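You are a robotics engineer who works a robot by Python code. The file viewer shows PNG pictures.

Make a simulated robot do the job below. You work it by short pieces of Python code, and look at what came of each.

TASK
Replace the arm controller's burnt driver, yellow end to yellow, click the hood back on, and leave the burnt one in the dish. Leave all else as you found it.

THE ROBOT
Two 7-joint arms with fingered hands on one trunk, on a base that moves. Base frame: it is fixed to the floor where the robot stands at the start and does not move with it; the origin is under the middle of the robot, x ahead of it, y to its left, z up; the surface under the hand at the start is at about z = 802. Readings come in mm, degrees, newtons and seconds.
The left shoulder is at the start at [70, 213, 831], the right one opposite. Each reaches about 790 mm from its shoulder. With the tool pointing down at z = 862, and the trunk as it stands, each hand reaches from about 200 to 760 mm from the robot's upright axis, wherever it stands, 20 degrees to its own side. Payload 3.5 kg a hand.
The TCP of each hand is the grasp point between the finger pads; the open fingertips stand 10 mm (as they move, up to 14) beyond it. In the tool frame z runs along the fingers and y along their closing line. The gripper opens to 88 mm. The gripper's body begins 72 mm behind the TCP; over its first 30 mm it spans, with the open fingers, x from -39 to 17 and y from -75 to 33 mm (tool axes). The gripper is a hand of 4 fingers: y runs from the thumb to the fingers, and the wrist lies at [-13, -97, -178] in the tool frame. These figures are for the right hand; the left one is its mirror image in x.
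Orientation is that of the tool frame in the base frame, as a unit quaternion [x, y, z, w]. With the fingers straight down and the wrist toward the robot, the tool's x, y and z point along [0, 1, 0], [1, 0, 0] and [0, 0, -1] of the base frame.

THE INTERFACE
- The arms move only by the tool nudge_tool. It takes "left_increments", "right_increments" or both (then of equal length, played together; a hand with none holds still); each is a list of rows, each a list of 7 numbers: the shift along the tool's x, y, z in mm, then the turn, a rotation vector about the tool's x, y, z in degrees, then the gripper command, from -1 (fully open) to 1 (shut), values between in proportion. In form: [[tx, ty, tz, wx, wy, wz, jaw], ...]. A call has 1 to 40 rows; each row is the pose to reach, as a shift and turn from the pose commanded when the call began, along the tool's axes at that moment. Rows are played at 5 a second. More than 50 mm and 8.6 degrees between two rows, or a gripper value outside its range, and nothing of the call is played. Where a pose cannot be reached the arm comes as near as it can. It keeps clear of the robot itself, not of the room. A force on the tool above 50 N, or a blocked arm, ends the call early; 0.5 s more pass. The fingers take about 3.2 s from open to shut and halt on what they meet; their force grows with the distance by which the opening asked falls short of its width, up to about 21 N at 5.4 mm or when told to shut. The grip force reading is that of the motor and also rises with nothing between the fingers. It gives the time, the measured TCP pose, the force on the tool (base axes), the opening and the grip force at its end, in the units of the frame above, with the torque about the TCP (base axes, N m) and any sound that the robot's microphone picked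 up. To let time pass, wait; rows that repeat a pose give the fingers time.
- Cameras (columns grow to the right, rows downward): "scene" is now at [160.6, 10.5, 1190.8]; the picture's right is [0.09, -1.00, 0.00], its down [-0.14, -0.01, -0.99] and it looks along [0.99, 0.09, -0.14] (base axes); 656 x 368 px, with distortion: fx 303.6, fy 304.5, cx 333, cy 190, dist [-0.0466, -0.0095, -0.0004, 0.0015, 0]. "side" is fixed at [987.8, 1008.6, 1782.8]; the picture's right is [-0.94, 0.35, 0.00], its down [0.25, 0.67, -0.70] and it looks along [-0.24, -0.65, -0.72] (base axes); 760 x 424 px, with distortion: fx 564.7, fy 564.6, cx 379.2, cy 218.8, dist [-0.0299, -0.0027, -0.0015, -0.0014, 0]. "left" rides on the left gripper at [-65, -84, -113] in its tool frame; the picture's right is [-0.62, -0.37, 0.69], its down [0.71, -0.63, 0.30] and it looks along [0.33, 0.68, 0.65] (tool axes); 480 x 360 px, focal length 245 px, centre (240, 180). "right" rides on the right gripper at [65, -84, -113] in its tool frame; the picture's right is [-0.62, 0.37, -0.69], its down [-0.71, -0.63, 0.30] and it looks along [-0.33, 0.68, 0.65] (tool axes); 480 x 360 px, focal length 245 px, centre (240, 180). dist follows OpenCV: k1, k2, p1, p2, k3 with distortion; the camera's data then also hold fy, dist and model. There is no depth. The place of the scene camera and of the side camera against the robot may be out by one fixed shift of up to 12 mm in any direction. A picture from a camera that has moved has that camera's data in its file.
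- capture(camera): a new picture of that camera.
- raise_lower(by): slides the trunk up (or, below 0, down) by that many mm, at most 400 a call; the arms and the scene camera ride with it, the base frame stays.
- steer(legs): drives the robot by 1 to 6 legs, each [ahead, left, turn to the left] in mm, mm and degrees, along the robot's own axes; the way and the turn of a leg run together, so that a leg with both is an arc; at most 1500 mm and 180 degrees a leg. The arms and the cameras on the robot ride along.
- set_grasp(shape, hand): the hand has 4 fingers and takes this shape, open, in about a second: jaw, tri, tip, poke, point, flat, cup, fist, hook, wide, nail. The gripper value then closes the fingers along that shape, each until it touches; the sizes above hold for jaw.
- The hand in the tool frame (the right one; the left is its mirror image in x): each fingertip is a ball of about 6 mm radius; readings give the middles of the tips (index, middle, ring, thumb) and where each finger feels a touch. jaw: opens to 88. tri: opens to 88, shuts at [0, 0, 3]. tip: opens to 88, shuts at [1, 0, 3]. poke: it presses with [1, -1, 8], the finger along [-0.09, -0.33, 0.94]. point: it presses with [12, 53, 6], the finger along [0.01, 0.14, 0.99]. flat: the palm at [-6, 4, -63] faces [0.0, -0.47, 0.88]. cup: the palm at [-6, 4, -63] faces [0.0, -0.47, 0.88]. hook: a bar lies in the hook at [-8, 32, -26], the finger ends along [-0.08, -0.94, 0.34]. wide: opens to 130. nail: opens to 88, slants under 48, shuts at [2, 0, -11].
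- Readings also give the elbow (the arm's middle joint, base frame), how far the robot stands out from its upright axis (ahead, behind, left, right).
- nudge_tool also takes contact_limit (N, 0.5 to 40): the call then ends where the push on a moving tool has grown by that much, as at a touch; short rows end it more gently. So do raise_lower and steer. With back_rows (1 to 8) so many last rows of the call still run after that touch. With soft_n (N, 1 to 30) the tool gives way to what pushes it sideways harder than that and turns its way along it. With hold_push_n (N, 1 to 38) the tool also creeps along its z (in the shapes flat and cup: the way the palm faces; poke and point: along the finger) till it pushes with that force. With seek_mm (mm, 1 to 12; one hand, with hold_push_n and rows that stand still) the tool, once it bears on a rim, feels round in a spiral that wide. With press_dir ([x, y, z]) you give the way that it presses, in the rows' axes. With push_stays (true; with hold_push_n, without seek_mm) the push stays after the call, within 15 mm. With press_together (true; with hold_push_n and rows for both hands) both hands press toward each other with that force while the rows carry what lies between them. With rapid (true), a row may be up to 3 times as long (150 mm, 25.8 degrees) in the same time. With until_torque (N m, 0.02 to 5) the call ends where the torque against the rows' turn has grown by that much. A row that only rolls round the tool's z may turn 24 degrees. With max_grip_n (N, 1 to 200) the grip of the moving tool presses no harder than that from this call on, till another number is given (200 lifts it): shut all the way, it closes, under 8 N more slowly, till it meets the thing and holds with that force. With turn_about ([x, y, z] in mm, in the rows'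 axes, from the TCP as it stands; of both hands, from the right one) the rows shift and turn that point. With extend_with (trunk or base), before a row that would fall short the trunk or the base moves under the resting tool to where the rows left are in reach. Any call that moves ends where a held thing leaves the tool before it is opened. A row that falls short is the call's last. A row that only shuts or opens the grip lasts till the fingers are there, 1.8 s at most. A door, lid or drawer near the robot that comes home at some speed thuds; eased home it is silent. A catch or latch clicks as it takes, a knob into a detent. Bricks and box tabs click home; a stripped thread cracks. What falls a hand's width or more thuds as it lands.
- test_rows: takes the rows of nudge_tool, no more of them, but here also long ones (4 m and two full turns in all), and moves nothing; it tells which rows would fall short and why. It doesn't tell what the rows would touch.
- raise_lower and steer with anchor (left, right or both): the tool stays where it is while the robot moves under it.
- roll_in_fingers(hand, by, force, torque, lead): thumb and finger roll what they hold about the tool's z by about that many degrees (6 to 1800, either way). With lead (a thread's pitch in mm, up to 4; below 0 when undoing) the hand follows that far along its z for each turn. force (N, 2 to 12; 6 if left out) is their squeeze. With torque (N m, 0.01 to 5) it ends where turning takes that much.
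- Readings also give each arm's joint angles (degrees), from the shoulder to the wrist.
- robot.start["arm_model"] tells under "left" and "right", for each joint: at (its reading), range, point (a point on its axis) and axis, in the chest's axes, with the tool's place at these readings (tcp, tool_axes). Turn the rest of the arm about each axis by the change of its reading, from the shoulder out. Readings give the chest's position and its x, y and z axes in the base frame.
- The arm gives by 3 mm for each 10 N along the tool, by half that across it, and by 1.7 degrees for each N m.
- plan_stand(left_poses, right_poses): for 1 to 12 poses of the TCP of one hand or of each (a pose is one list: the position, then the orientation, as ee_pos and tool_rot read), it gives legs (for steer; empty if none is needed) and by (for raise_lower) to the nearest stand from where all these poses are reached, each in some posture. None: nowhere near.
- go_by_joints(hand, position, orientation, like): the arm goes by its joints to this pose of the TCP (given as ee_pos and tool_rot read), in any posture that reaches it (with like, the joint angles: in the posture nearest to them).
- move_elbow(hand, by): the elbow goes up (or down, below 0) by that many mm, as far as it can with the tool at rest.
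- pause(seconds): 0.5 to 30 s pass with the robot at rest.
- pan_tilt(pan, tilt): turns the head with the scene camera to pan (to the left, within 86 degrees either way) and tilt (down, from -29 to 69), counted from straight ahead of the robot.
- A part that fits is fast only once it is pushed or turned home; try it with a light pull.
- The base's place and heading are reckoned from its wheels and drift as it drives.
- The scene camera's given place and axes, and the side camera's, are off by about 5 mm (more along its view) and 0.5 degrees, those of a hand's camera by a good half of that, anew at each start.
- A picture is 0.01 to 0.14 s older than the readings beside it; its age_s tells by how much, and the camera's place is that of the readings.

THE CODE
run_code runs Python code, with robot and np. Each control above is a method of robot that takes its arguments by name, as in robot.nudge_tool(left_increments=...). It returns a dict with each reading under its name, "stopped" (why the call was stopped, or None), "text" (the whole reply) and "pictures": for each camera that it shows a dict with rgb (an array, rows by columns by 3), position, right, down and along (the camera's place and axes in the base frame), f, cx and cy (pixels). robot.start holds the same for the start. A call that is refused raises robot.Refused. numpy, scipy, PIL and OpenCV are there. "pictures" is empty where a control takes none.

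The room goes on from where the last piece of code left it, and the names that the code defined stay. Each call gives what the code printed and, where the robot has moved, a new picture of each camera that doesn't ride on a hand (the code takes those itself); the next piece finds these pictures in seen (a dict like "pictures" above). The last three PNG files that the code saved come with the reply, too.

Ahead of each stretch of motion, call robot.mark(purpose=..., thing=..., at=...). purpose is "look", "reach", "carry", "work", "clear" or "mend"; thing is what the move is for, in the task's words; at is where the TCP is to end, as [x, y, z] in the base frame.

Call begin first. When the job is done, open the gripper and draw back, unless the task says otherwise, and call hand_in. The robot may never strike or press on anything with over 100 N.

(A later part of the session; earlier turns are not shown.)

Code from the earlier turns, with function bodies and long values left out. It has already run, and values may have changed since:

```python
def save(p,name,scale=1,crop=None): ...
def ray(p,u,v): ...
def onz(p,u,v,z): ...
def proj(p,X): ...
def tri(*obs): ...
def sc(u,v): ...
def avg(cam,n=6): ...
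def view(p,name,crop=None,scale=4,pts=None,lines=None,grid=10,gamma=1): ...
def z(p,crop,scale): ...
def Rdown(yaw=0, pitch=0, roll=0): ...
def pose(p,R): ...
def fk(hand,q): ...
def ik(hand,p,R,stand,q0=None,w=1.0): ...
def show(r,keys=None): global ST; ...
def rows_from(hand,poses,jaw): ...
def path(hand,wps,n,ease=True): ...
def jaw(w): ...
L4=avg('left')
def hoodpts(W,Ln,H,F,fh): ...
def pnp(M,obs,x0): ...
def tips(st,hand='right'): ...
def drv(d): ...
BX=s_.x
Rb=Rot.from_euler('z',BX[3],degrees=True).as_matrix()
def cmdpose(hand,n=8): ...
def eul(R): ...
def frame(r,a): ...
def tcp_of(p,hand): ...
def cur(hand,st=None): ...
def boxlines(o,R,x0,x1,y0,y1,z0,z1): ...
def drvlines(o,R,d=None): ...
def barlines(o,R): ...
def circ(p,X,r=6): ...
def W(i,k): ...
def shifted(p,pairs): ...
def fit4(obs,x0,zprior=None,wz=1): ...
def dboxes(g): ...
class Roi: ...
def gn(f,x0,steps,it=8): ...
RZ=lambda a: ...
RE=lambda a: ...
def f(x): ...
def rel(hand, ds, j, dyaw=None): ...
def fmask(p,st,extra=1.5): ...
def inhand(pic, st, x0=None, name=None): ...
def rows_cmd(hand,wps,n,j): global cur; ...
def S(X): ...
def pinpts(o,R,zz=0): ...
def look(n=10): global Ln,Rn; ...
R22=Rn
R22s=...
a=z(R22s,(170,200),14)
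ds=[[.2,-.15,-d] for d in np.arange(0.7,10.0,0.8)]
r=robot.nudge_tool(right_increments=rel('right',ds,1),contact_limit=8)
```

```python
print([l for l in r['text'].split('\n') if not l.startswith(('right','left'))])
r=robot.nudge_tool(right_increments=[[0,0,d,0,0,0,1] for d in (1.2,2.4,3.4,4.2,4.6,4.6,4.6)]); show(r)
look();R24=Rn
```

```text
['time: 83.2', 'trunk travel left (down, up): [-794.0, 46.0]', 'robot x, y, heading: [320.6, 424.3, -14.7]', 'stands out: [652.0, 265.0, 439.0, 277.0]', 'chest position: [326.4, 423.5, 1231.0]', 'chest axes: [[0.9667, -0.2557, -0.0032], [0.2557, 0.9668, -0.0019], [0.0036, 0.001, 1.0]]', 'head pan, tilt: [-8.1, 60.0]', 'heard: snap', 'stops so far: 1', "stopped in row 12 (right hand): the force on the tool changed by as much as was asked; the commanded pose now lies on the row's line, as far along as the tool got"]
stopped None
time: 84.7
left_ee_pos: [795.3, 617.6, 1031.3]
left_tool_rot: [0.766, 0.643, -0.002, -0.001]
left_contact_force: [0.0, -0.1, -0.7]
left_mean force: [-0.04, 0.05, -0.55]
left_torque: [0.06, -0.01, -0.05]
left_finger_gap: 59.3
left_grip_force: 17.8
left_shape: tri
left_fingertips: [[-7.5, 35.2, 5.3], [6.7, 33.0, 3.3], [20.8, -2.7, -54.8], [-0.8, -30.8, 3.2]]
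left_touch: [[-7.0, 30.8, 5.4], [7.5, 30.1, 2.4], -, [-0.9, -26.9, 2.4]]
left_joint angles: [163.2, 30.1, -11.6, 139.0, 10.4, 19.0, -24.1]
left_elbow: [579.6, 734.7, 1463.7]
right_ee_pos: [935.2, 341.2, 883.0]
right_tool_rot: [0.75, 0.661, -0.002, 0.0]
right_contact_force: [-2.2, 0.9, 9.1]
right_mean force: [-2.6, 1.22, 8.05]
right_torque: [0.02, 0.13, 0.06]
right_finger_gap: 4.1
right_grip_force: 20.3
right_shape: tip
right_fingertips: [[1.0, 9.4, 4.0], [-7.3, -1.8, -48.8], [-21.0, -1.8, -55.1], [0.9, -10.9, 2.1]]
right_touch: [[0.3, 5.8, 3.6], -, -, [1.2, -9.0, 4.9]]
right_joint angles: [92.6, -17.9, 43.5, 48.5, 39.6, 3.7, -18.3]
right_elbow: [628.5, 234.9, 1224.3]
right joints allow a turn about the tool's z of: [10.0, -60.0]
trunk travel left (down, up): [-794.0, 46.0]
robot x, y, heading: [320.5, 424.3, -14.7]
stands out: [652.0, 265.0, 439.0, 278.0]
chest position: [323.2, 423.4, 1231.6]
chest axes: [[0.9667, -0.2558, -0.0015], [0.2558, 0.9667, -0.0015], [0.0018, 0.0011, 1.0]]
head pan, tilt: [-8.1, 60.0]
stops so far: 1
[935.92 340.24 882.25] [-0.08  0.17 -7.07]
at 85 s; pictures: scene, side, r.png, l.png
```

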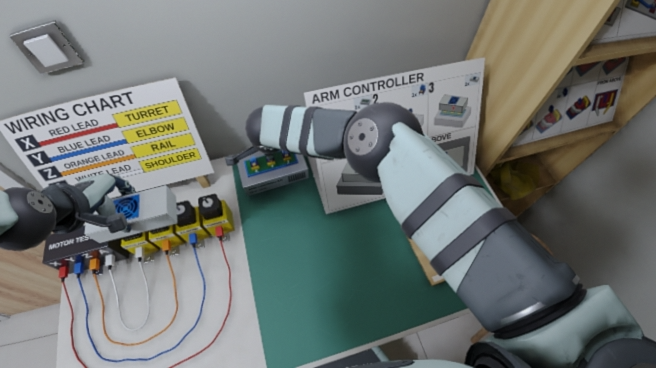

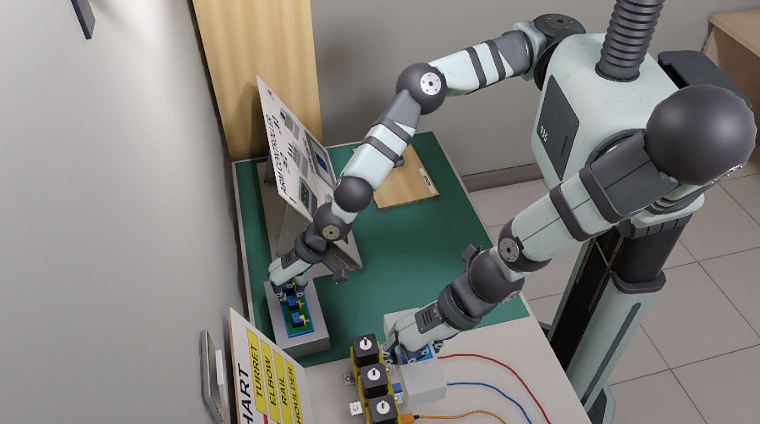

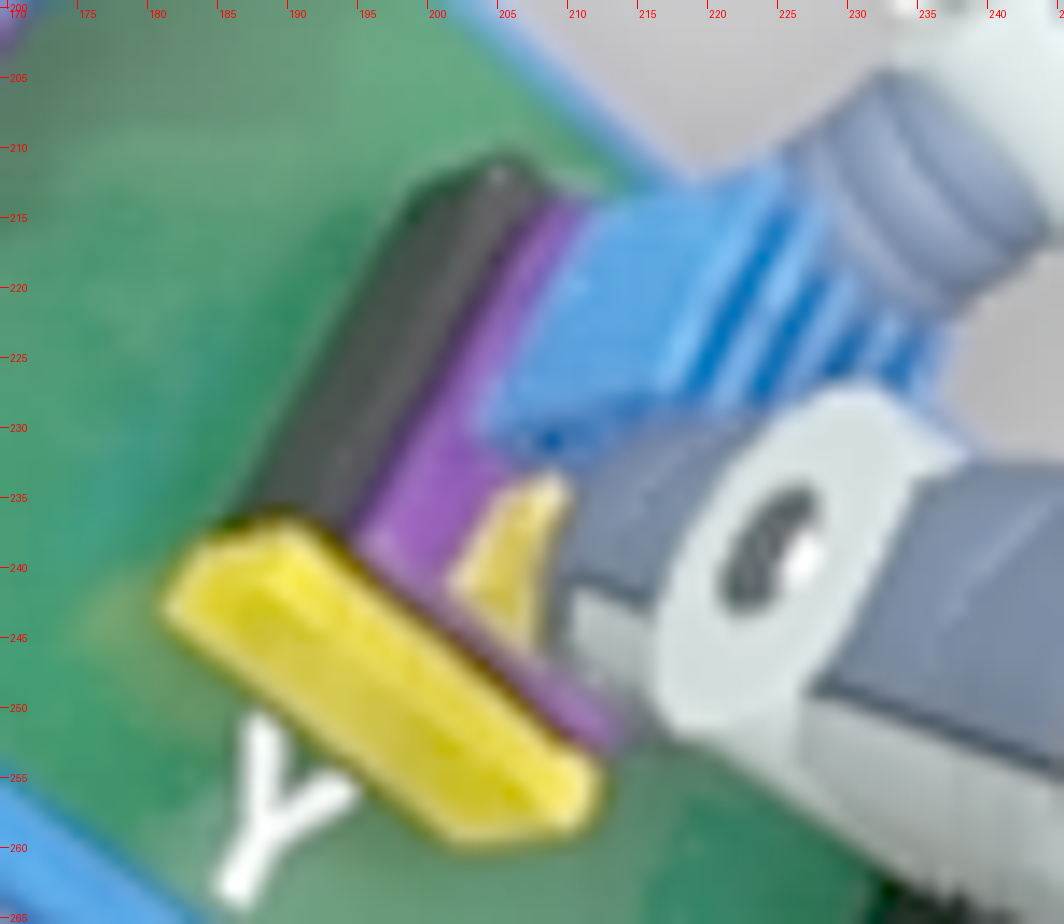

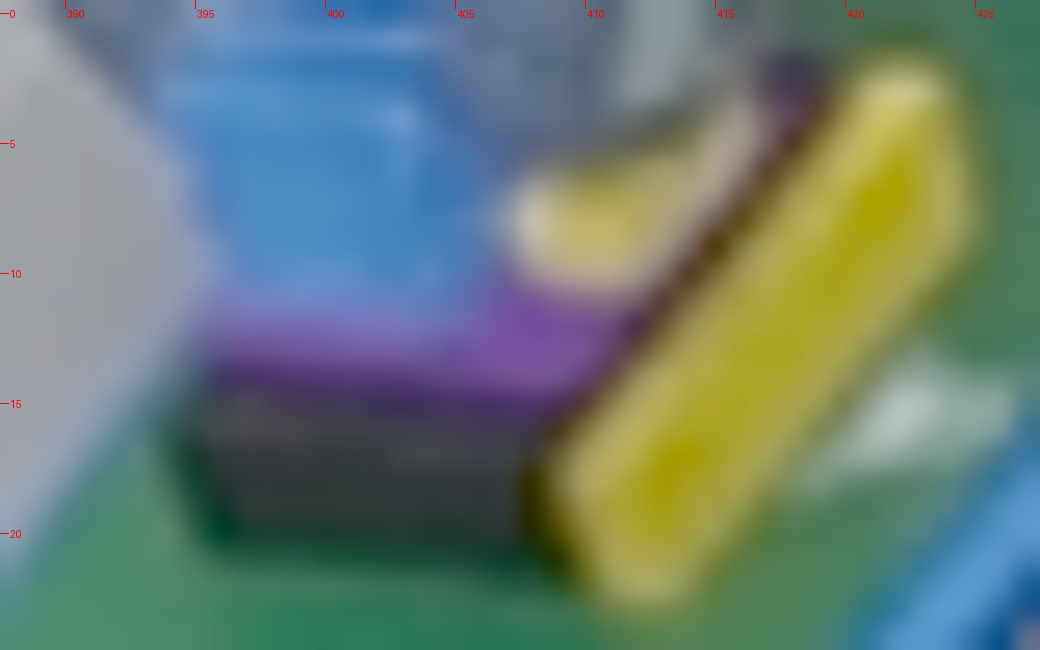

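```python
KR=['right','heard','lean'];KL=['left','heard','lean']
r=robot.nudge_tool(right_increments=[[0,0,-d,0,0,0,1] for d in (2,4,5.2,5.8,5.8,5.8)]); show(r,KR)
look();R25=Rn
```

```text
stopped None
right_ee_pos: [935.1, 341.1, 883.1]
right_tool_rot: [0.75, 0.662, -0.002, 0.0]
right_contact_force: [-0.2, 1.3, -0.6]
right_mean force: [-0.07, 1.04, 0.57]
right_torque: [0.0, -0.02, 0.05]
right_finger_gap: 4.1
right_grip_force: 20.1
right_shape: tip
right_fingertips: [[1.0, 9.4, 4.0], [-7.3, -1.8, -48.8], [-21.0, -1.8, -55.1], [0.9, -10.9, 2.1]]
right_touch: [[1.3, 6.1, 3.9], -, -, [1.1, -7.9, 3.6]]
right_joint angles: [93.1, -17.6, 43.6, 49.8, 39.7, 4.2, -17.9]
right_elbow: [626.4, 229.4, 1225.5]
right joints allow a turn about the tool's z of: [10.0, -70.0]
[935.78 340.12 882.4 ] [-0.13  0.16 -7.01]
at 86 s; pictures: scene, side, r.png, l.png
```

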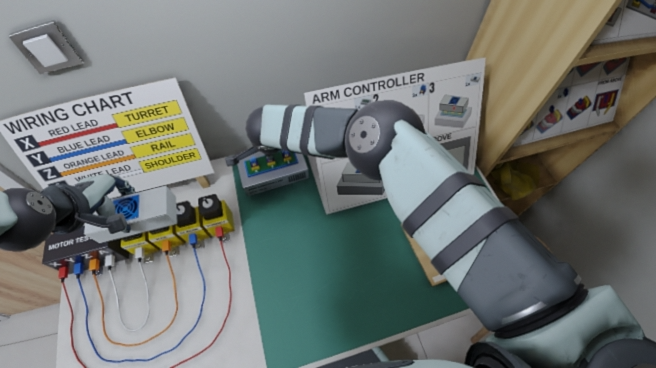

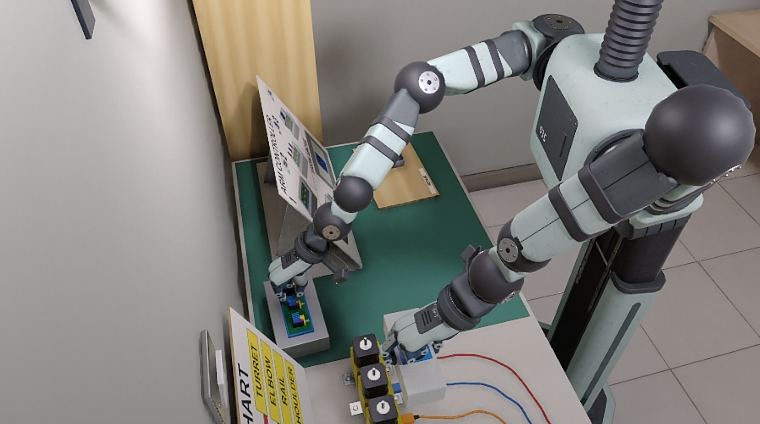

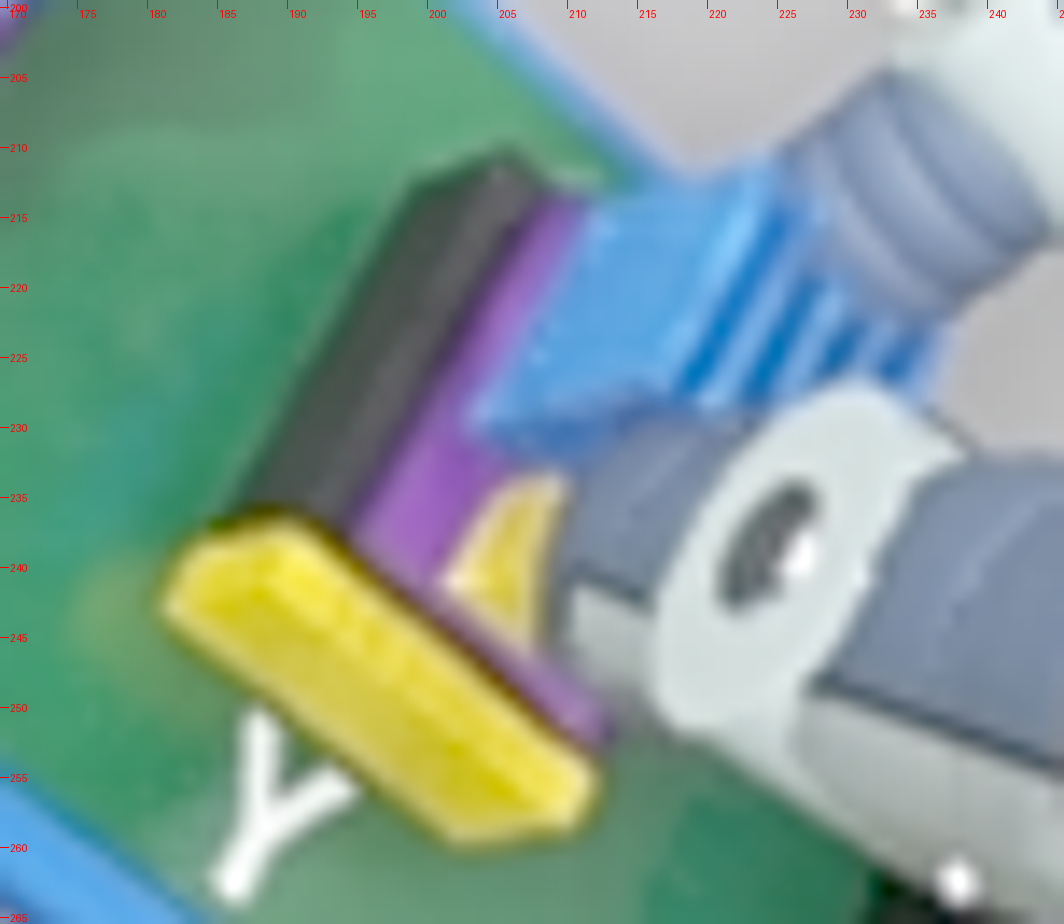

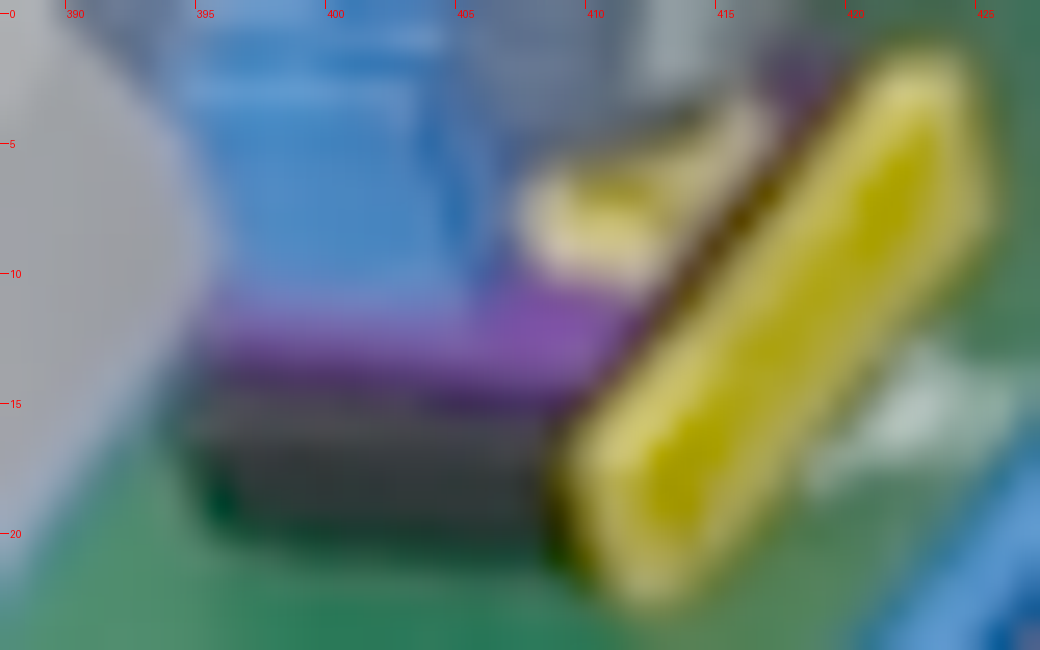

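```python
r=robot.nudge_tool(right_increments=[[0,0,-d,0,0,0,1] for d in (.6,1.0,1.0,1.0,1.0)]); show(r,KR)
look();R26=Rn
```

```text
stopped None
right_ee_pos: [935.6, 340.9, 884.7]
right_tool_rot: [0.75, 0.662, -0.002, 0.0]
right_contact_force: [0.6, -0.1, 0.3]
right_mean force: [0.37, 0.18, -0.43]
right_torque: [-0.01, -0.02, 0.0]
right_finger_gap: 3.7
right_grip_force: 20.1
right_shape: tip
right_fingertips: [[1.0, 9.4, 4.0], [-7.3, -1.8, -48.8], [-21.0, -1.8, -55.1], [0.9, -10.9, 2.1]]
right_touch: [[-0.1, 5.6, 3.9], -, -, [0.4, -8.0, 3.1]]
right_joint angles: [93.5, -17.6, 43.8, 50.2, 39.9, 4.3, -17.7]
right_elbow: [627.5, 232.4, 1227.4]
right joints allow a turn about the tool's z of: [10.0, -70.0]
heard: pop
[934.8  340.21 884.56] [-0.23  0.01 -7.06]
at 88 s; pictures: scene, side, r.png, l.png
```

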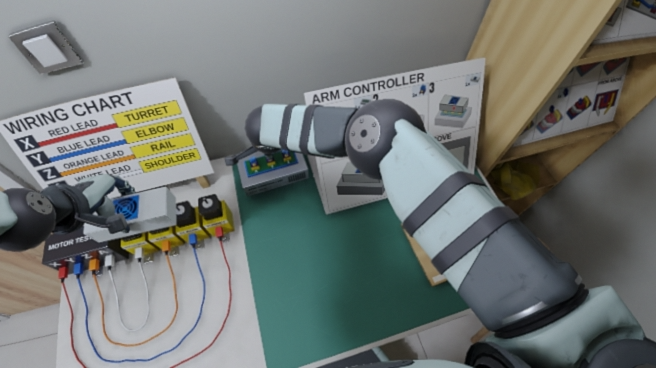

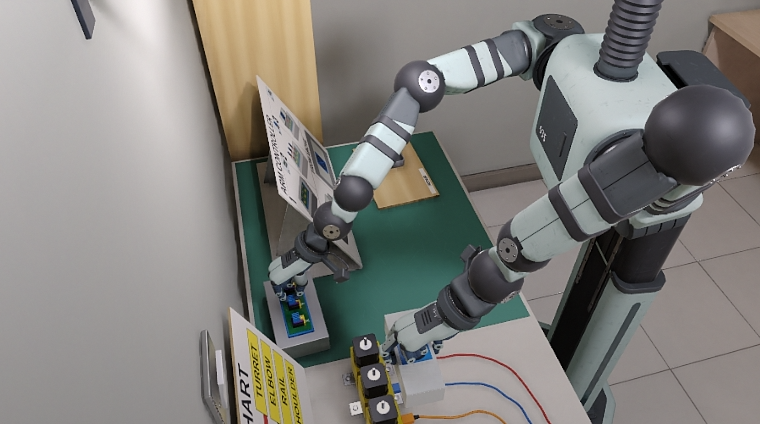

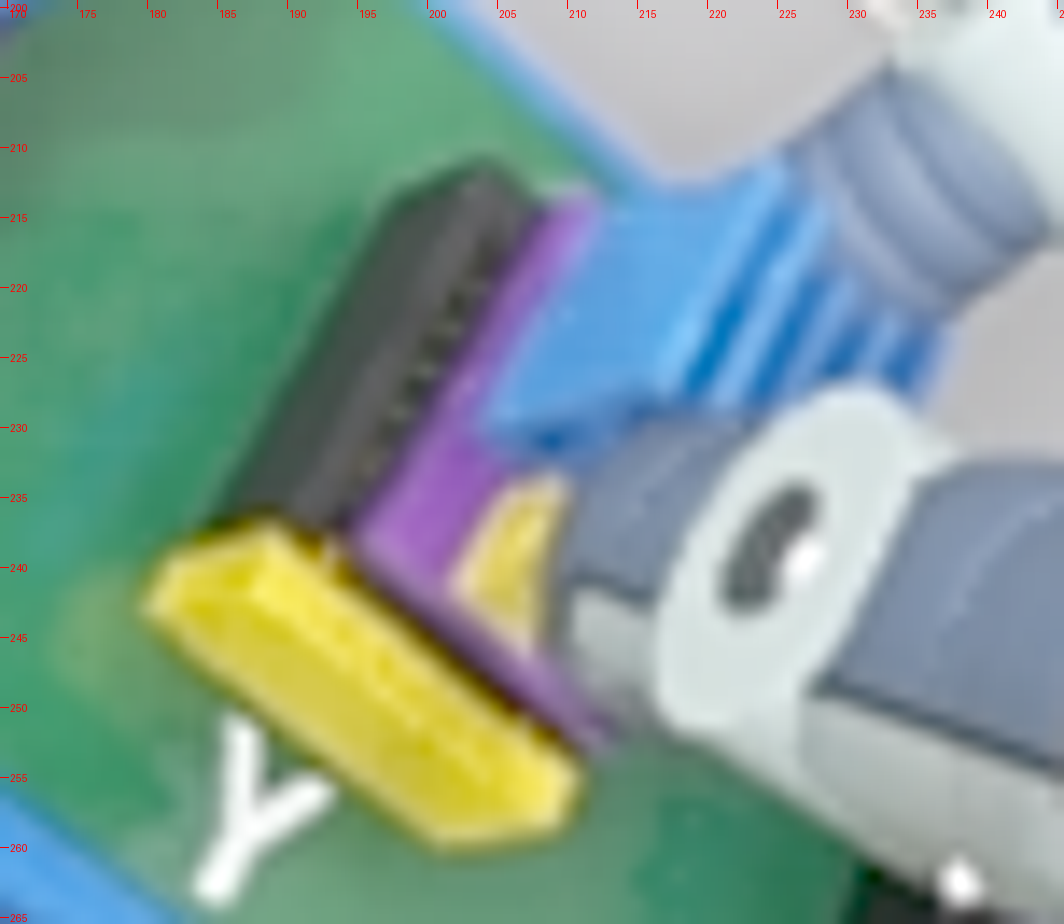

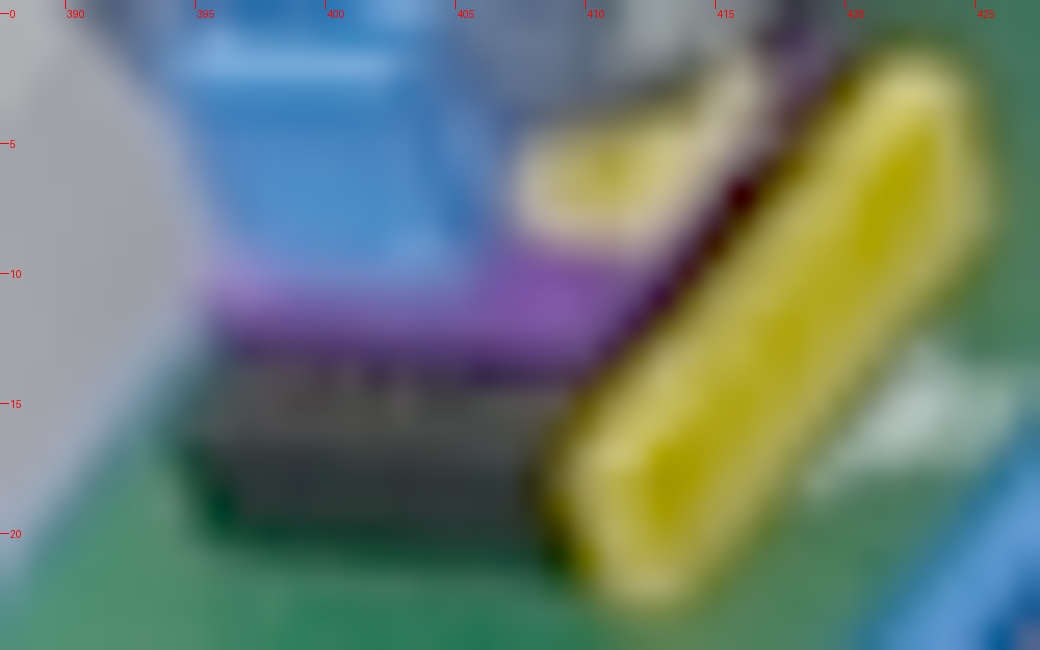

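```python
robot.mark(purpose='mend',thing='new driver',at=[935.7,340.2,882.3])
r=robot.nudge_tool(right_increments=rel('right',[[.1,0,1.5],[.2,0,3.5],[.3,0,5]],1)); show(r,KR)
look();R27=Rn
```

```text
stopped None
right_ee_pos: [934.2, 341.6, 888.2]
right_tool_rot: [0.75, 0.661, -0.002, 0.0]
right_contact_force: [0.6, 0.0, -0.3]
right_torque: [-0.03, -0.02, 0.01]
right_finger_gap: 3.7
right_grip_force: 19.8
right_shape: tip
right_fingertips: [[1.0, 9.4, 4.0], [-7.3, -1.8, -48.8], [-21.0, -1.8, -55.1], [0.2, -11.1, 1.7]]
right_touch: [[0.8, 5.7, 4.3], -, -, [1.5, -8.0, 4.1]]
right_joint angles: [94.1, -17.4, 44.1, 50.8, 40.3, 4.2, -17.5]
right_elbow: [629.3, 233.6, 1231.7]
right joints allow a turn about the tool's z of: [10.0, -70.0]
[934.98 340.51 889.87] [-0.21  0.05 -7.1 ]
at 89 s; pictures: scene, side, r.png, l.png
```

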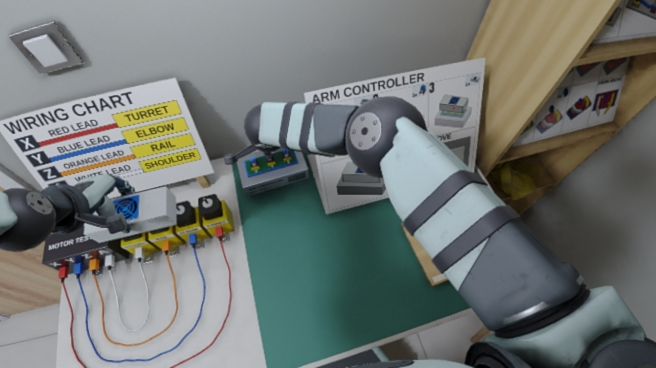

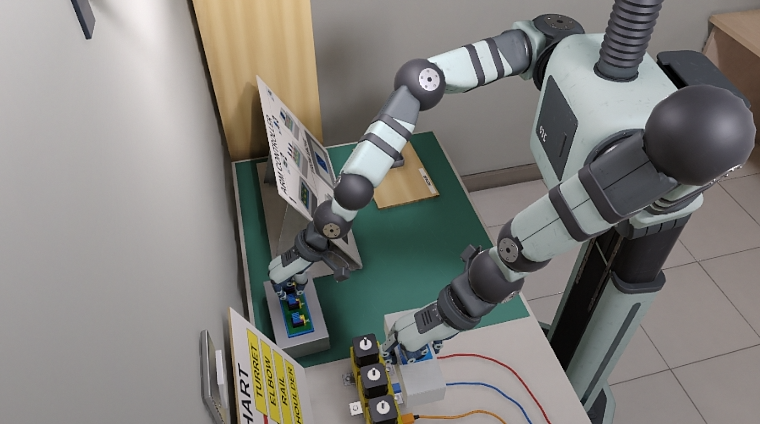

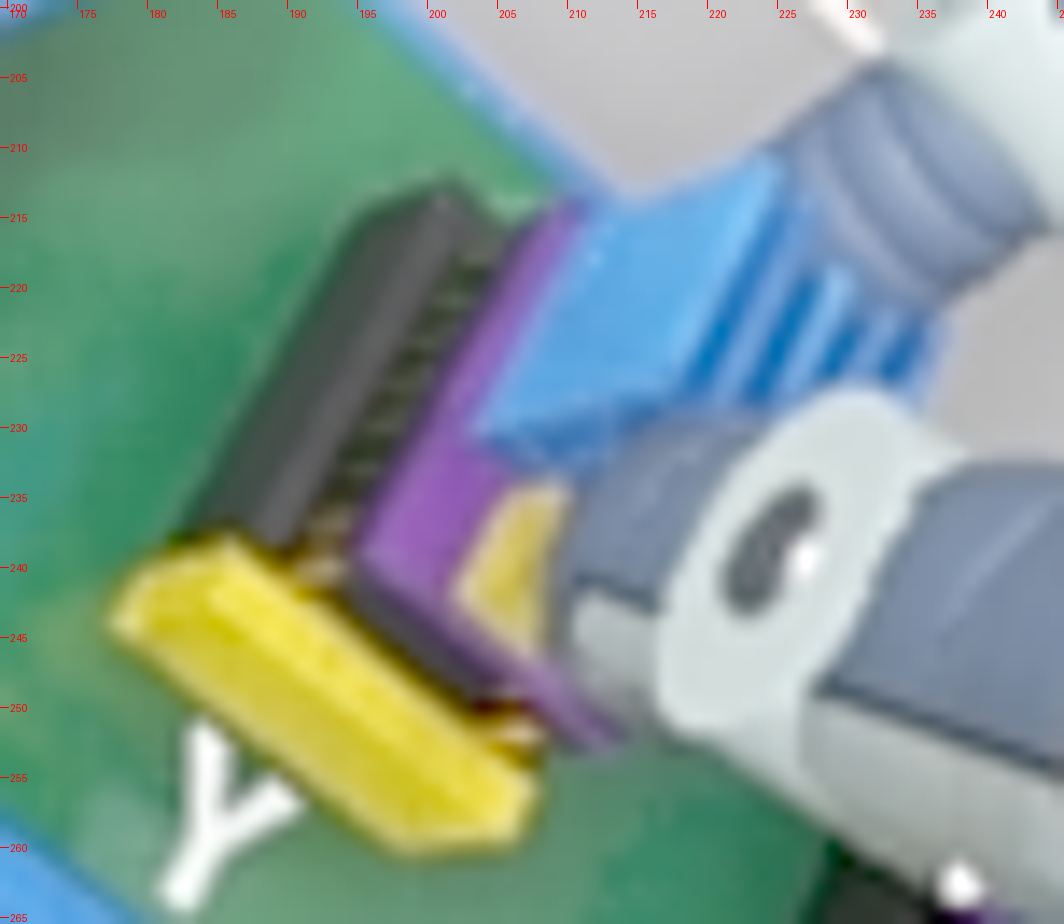

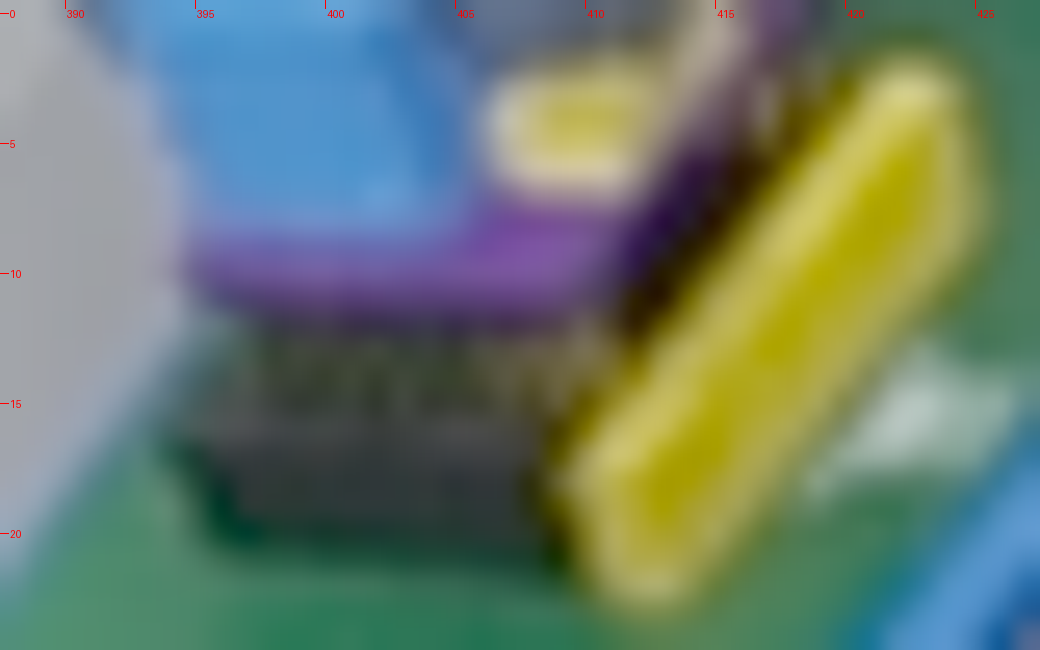

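```python
robot.mark(purpose='work',thing='new driver',at=[935.7,340.2,882.3])
ds=[[0,0,-d] for d in np.arange(1,12.1,1)]
r=robot.nudge_tool(right_increments=rel('right',ds,1),contact_limit=11); show(r,KR)
look();R28=Rn
```

```text
stopped None
right_ee_pos: [935.0, 340.8, 883.3]
right_tool_rot: [0.75, 0.662, 0.0, 0.001]
right_contact_force: [-2.0, -0.3, 9.2]
right_torque: [0.04, 0.1, 0.03]
right_finger_gap: 3.4
right_grip_force: 19.7
right_shape: tip
right_fingertips: [[1.0, 9.4, 4.0], [-7.3, -1.8, -48.8], [-21.0, -1.8, -55.1], [0.2, -11.1, 1.7]]
right_touch: [[1.0, 5.5, 3.3], -, -, [0.3, -8.7, 5.1]]
right_joint angles: [92.6, -18.0, 43.3, 48.5, 39.5, 3.7, -18.1]
right_elbow: [630.2, 237.2, 1219.1]
right joints allow a turn about the tool's z of: [10.0, -60.0]
heard: snap
[936.7  339.77 882.09] [ 0.06  0.03 -7.08]
at 91 s; pictures: scene, side, r.png, l.png
```

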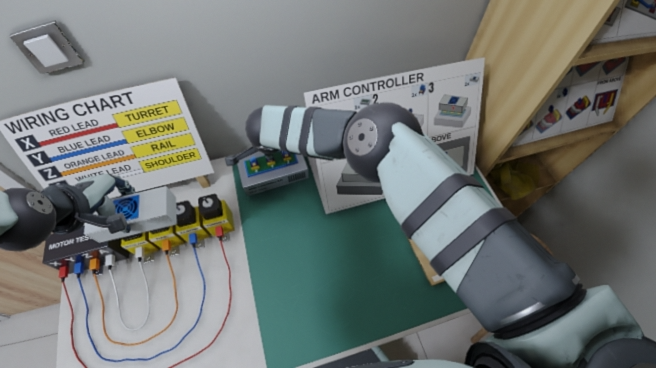

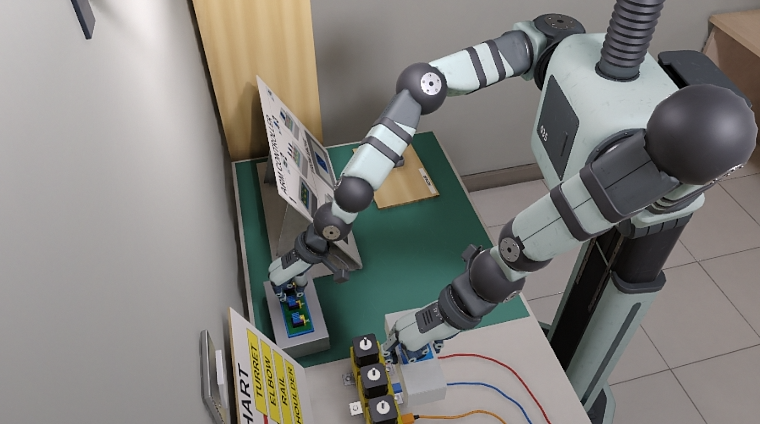

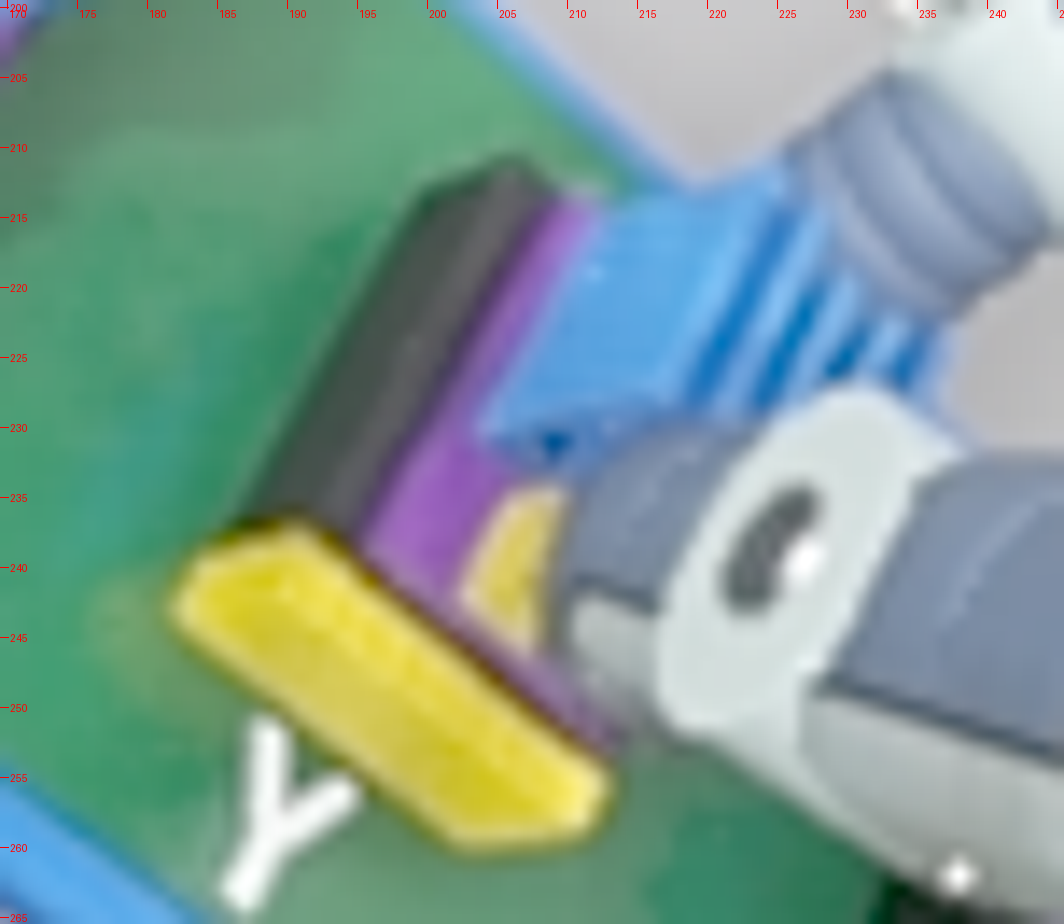

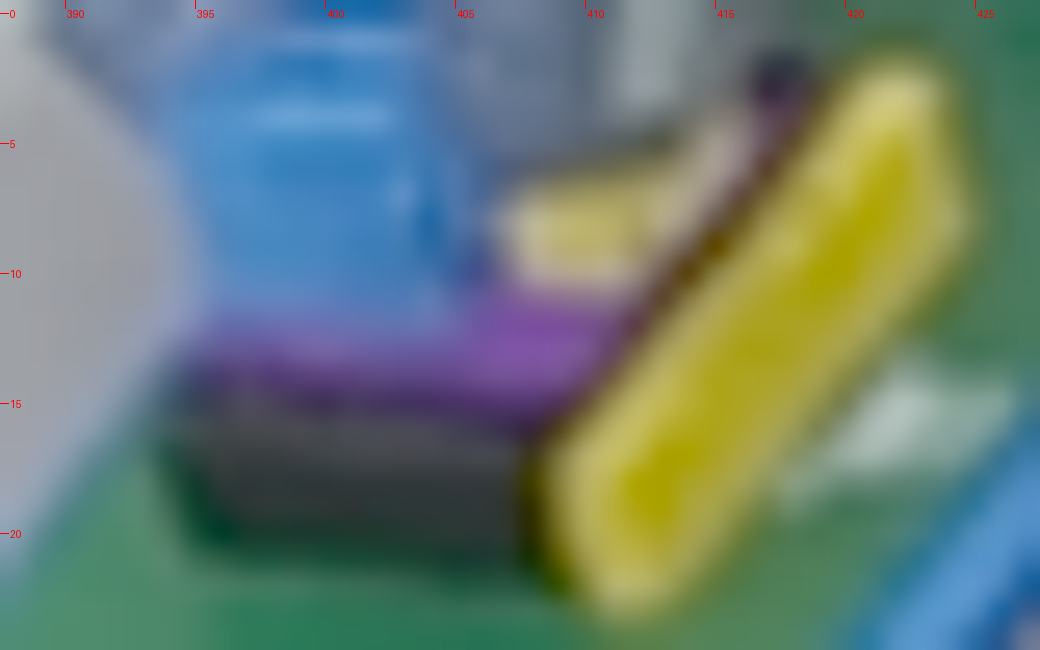

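```python
robot.mark(purpose='clear',thing='new driver',at=[725,215,950])
r=robot.nudge_tool(right_increments=rel('right',[[0,0,2.2],[0,0,4.2],[0,0,4.2],[0,0,4.2],[0,0,9],[0,0,19],[-2,0,30]],[1,1,jaw(28),jaw(28),jaw(28),jaw(34),jaw(42)])); show(r,KR)
R29=avg('right',10);p,R=tcp_of(R29,'right');print(p,eul(R));L29=avg('left',10);S29=avg('side',8)
view(R29,'r.png',(85,140,265,320),6,grid=20);view(L29,'l.png',(360,0,450,70),11);view(S29,'s.png',(250,255,350,370),9)
```

```text
stopped None
right_ee_pos: [933.3, 343.6, 908.0]
right_tool_rot: [0.75, 0.662, -0.001, 0.001]
right_contact_force: [-0.6, -0.5, 0.6]
right_torque: [0.01, 0.0, 0.02]
right_finger_gap: 39.7
right_grip_force: 0.0
right_shape: tip
right_fingertips: [[-0.2, 25.9, 2.9], [-6.3, -2.6, -40.8], [-20.3, -5.9, -47.1], [0.0, -27.3, 2.8]]
right_joint angles: [97.5, -16.6, 45.4, 54.1, 41.6, 3.8, -16.2]
right_elbow: [629.8, 226.6, 1246.7]
right joints allow a turn about the tool's z of: [10.0, -70.0]
[933.68 341.91 908.74] [-0.12 -0.07 -7.14]
at 94 s; pictures: scene, side, r.png, l.png, s.png
```

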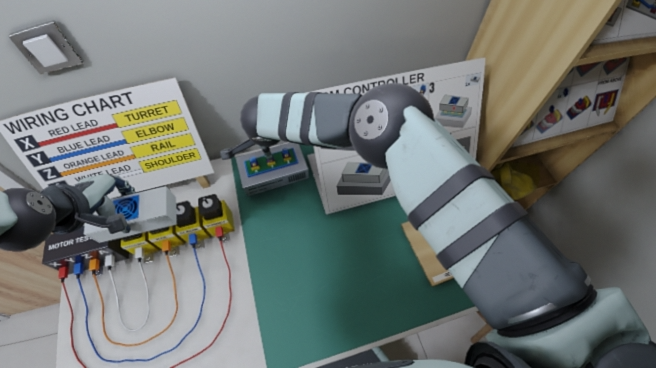

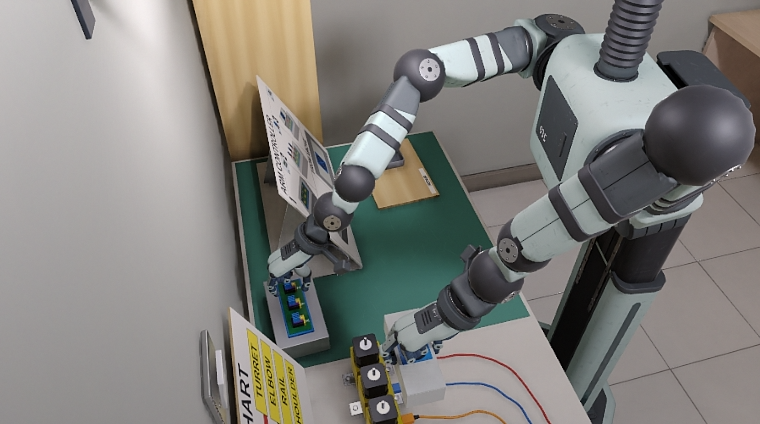

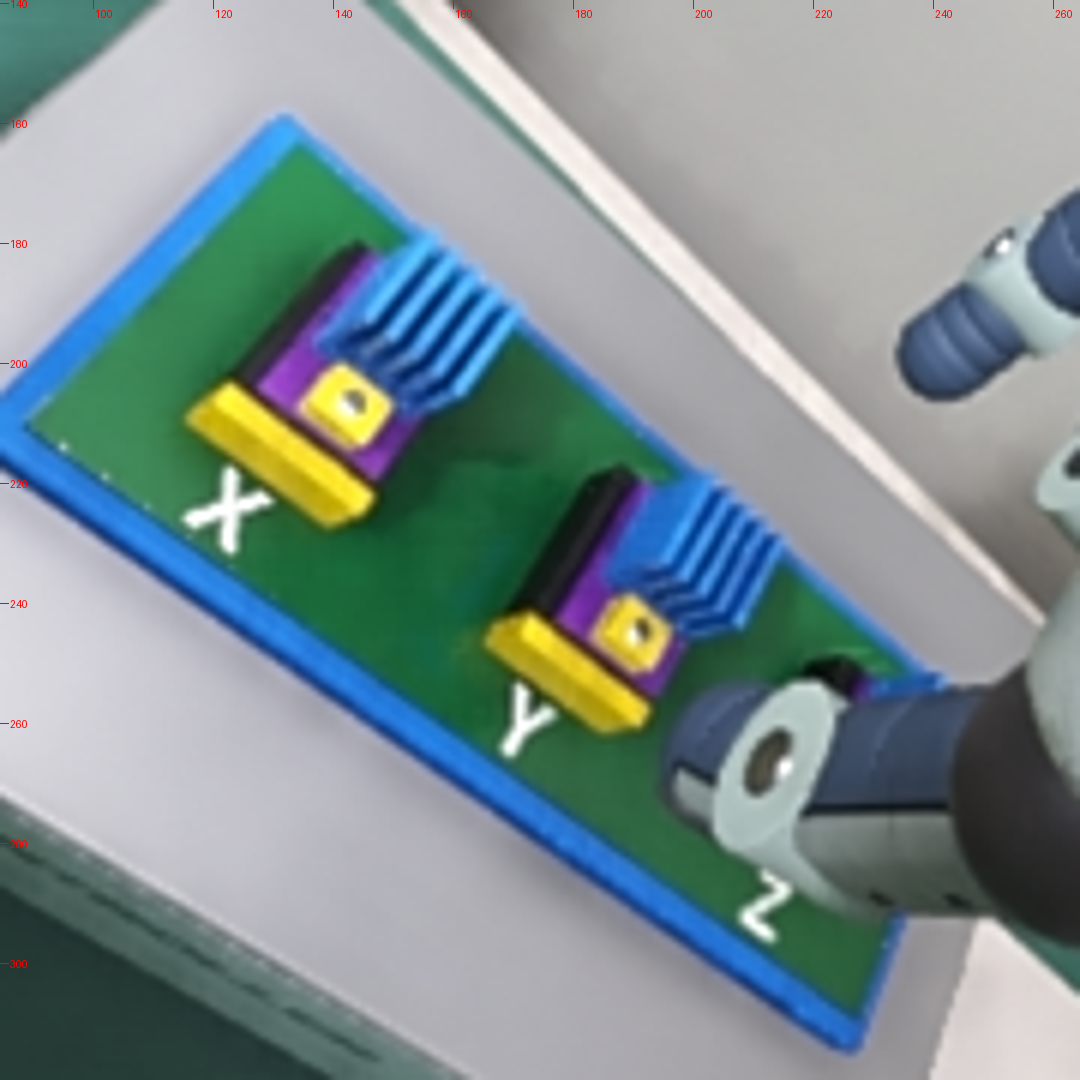

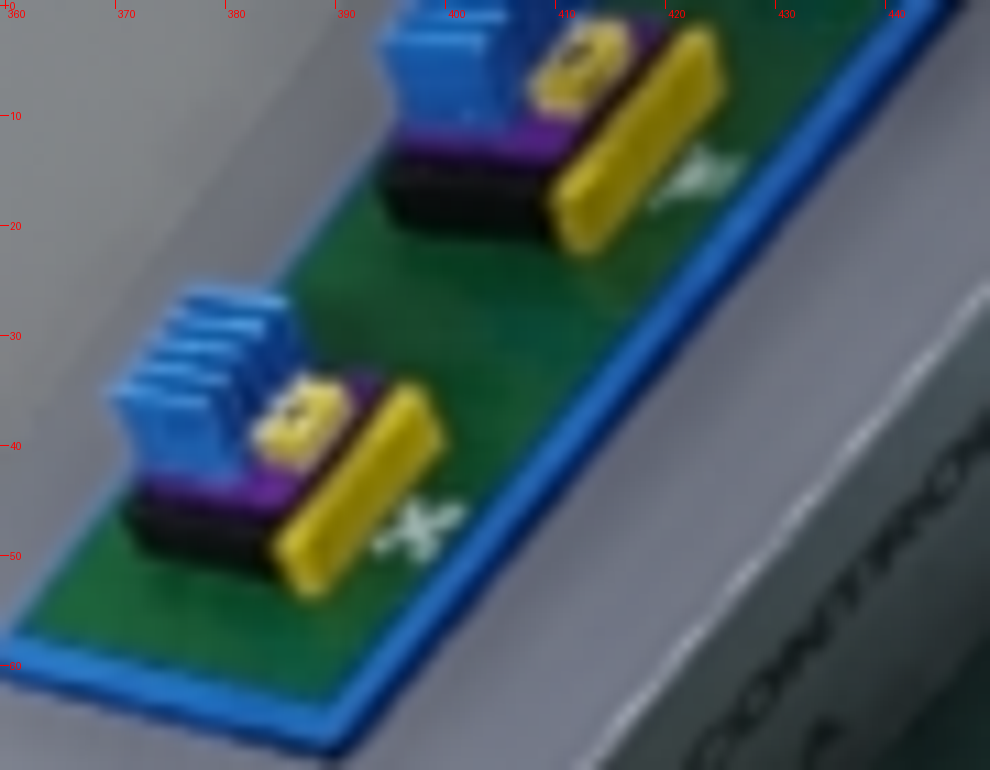

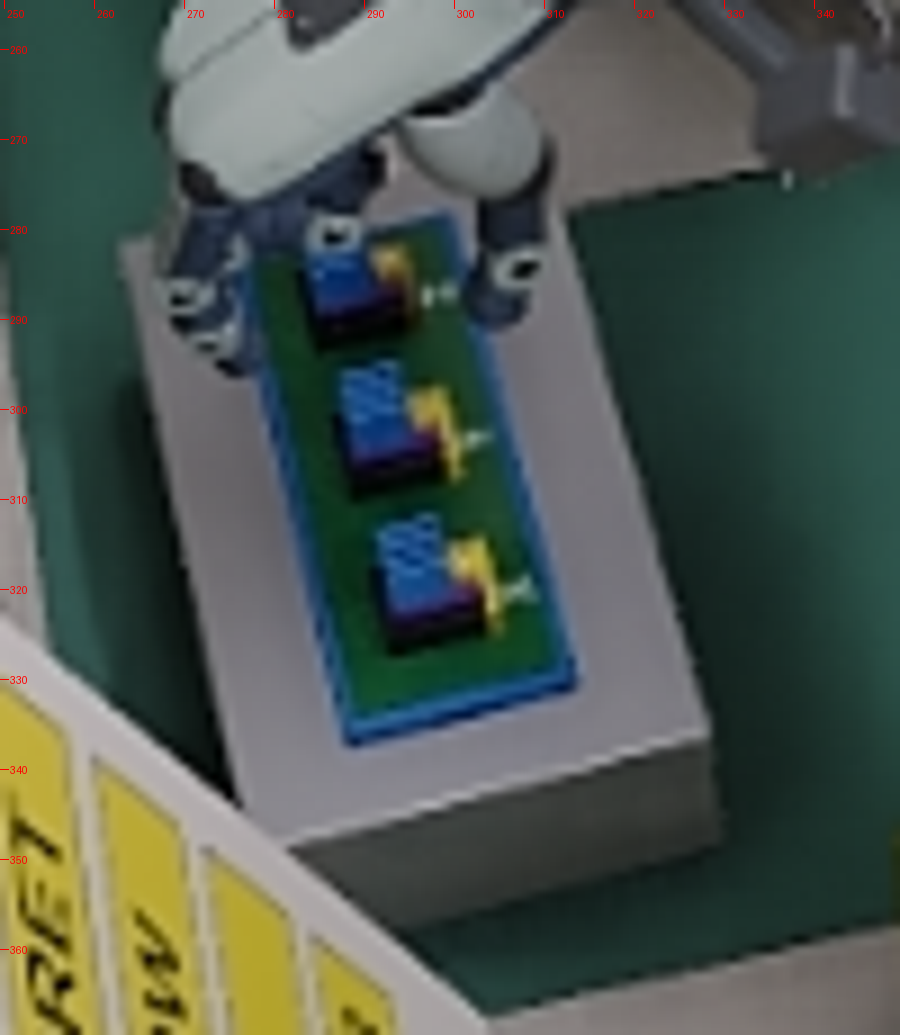

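```python
view(L29,'l.png',(170,90,410,355),4.5,grid=20,gamma=1.6)
view(L4,'l4.png',(170,90,410,355),4.5,grid=20,gamma=1.6)
```

```text
at 94 s; pictures: l.png, l4.png
```

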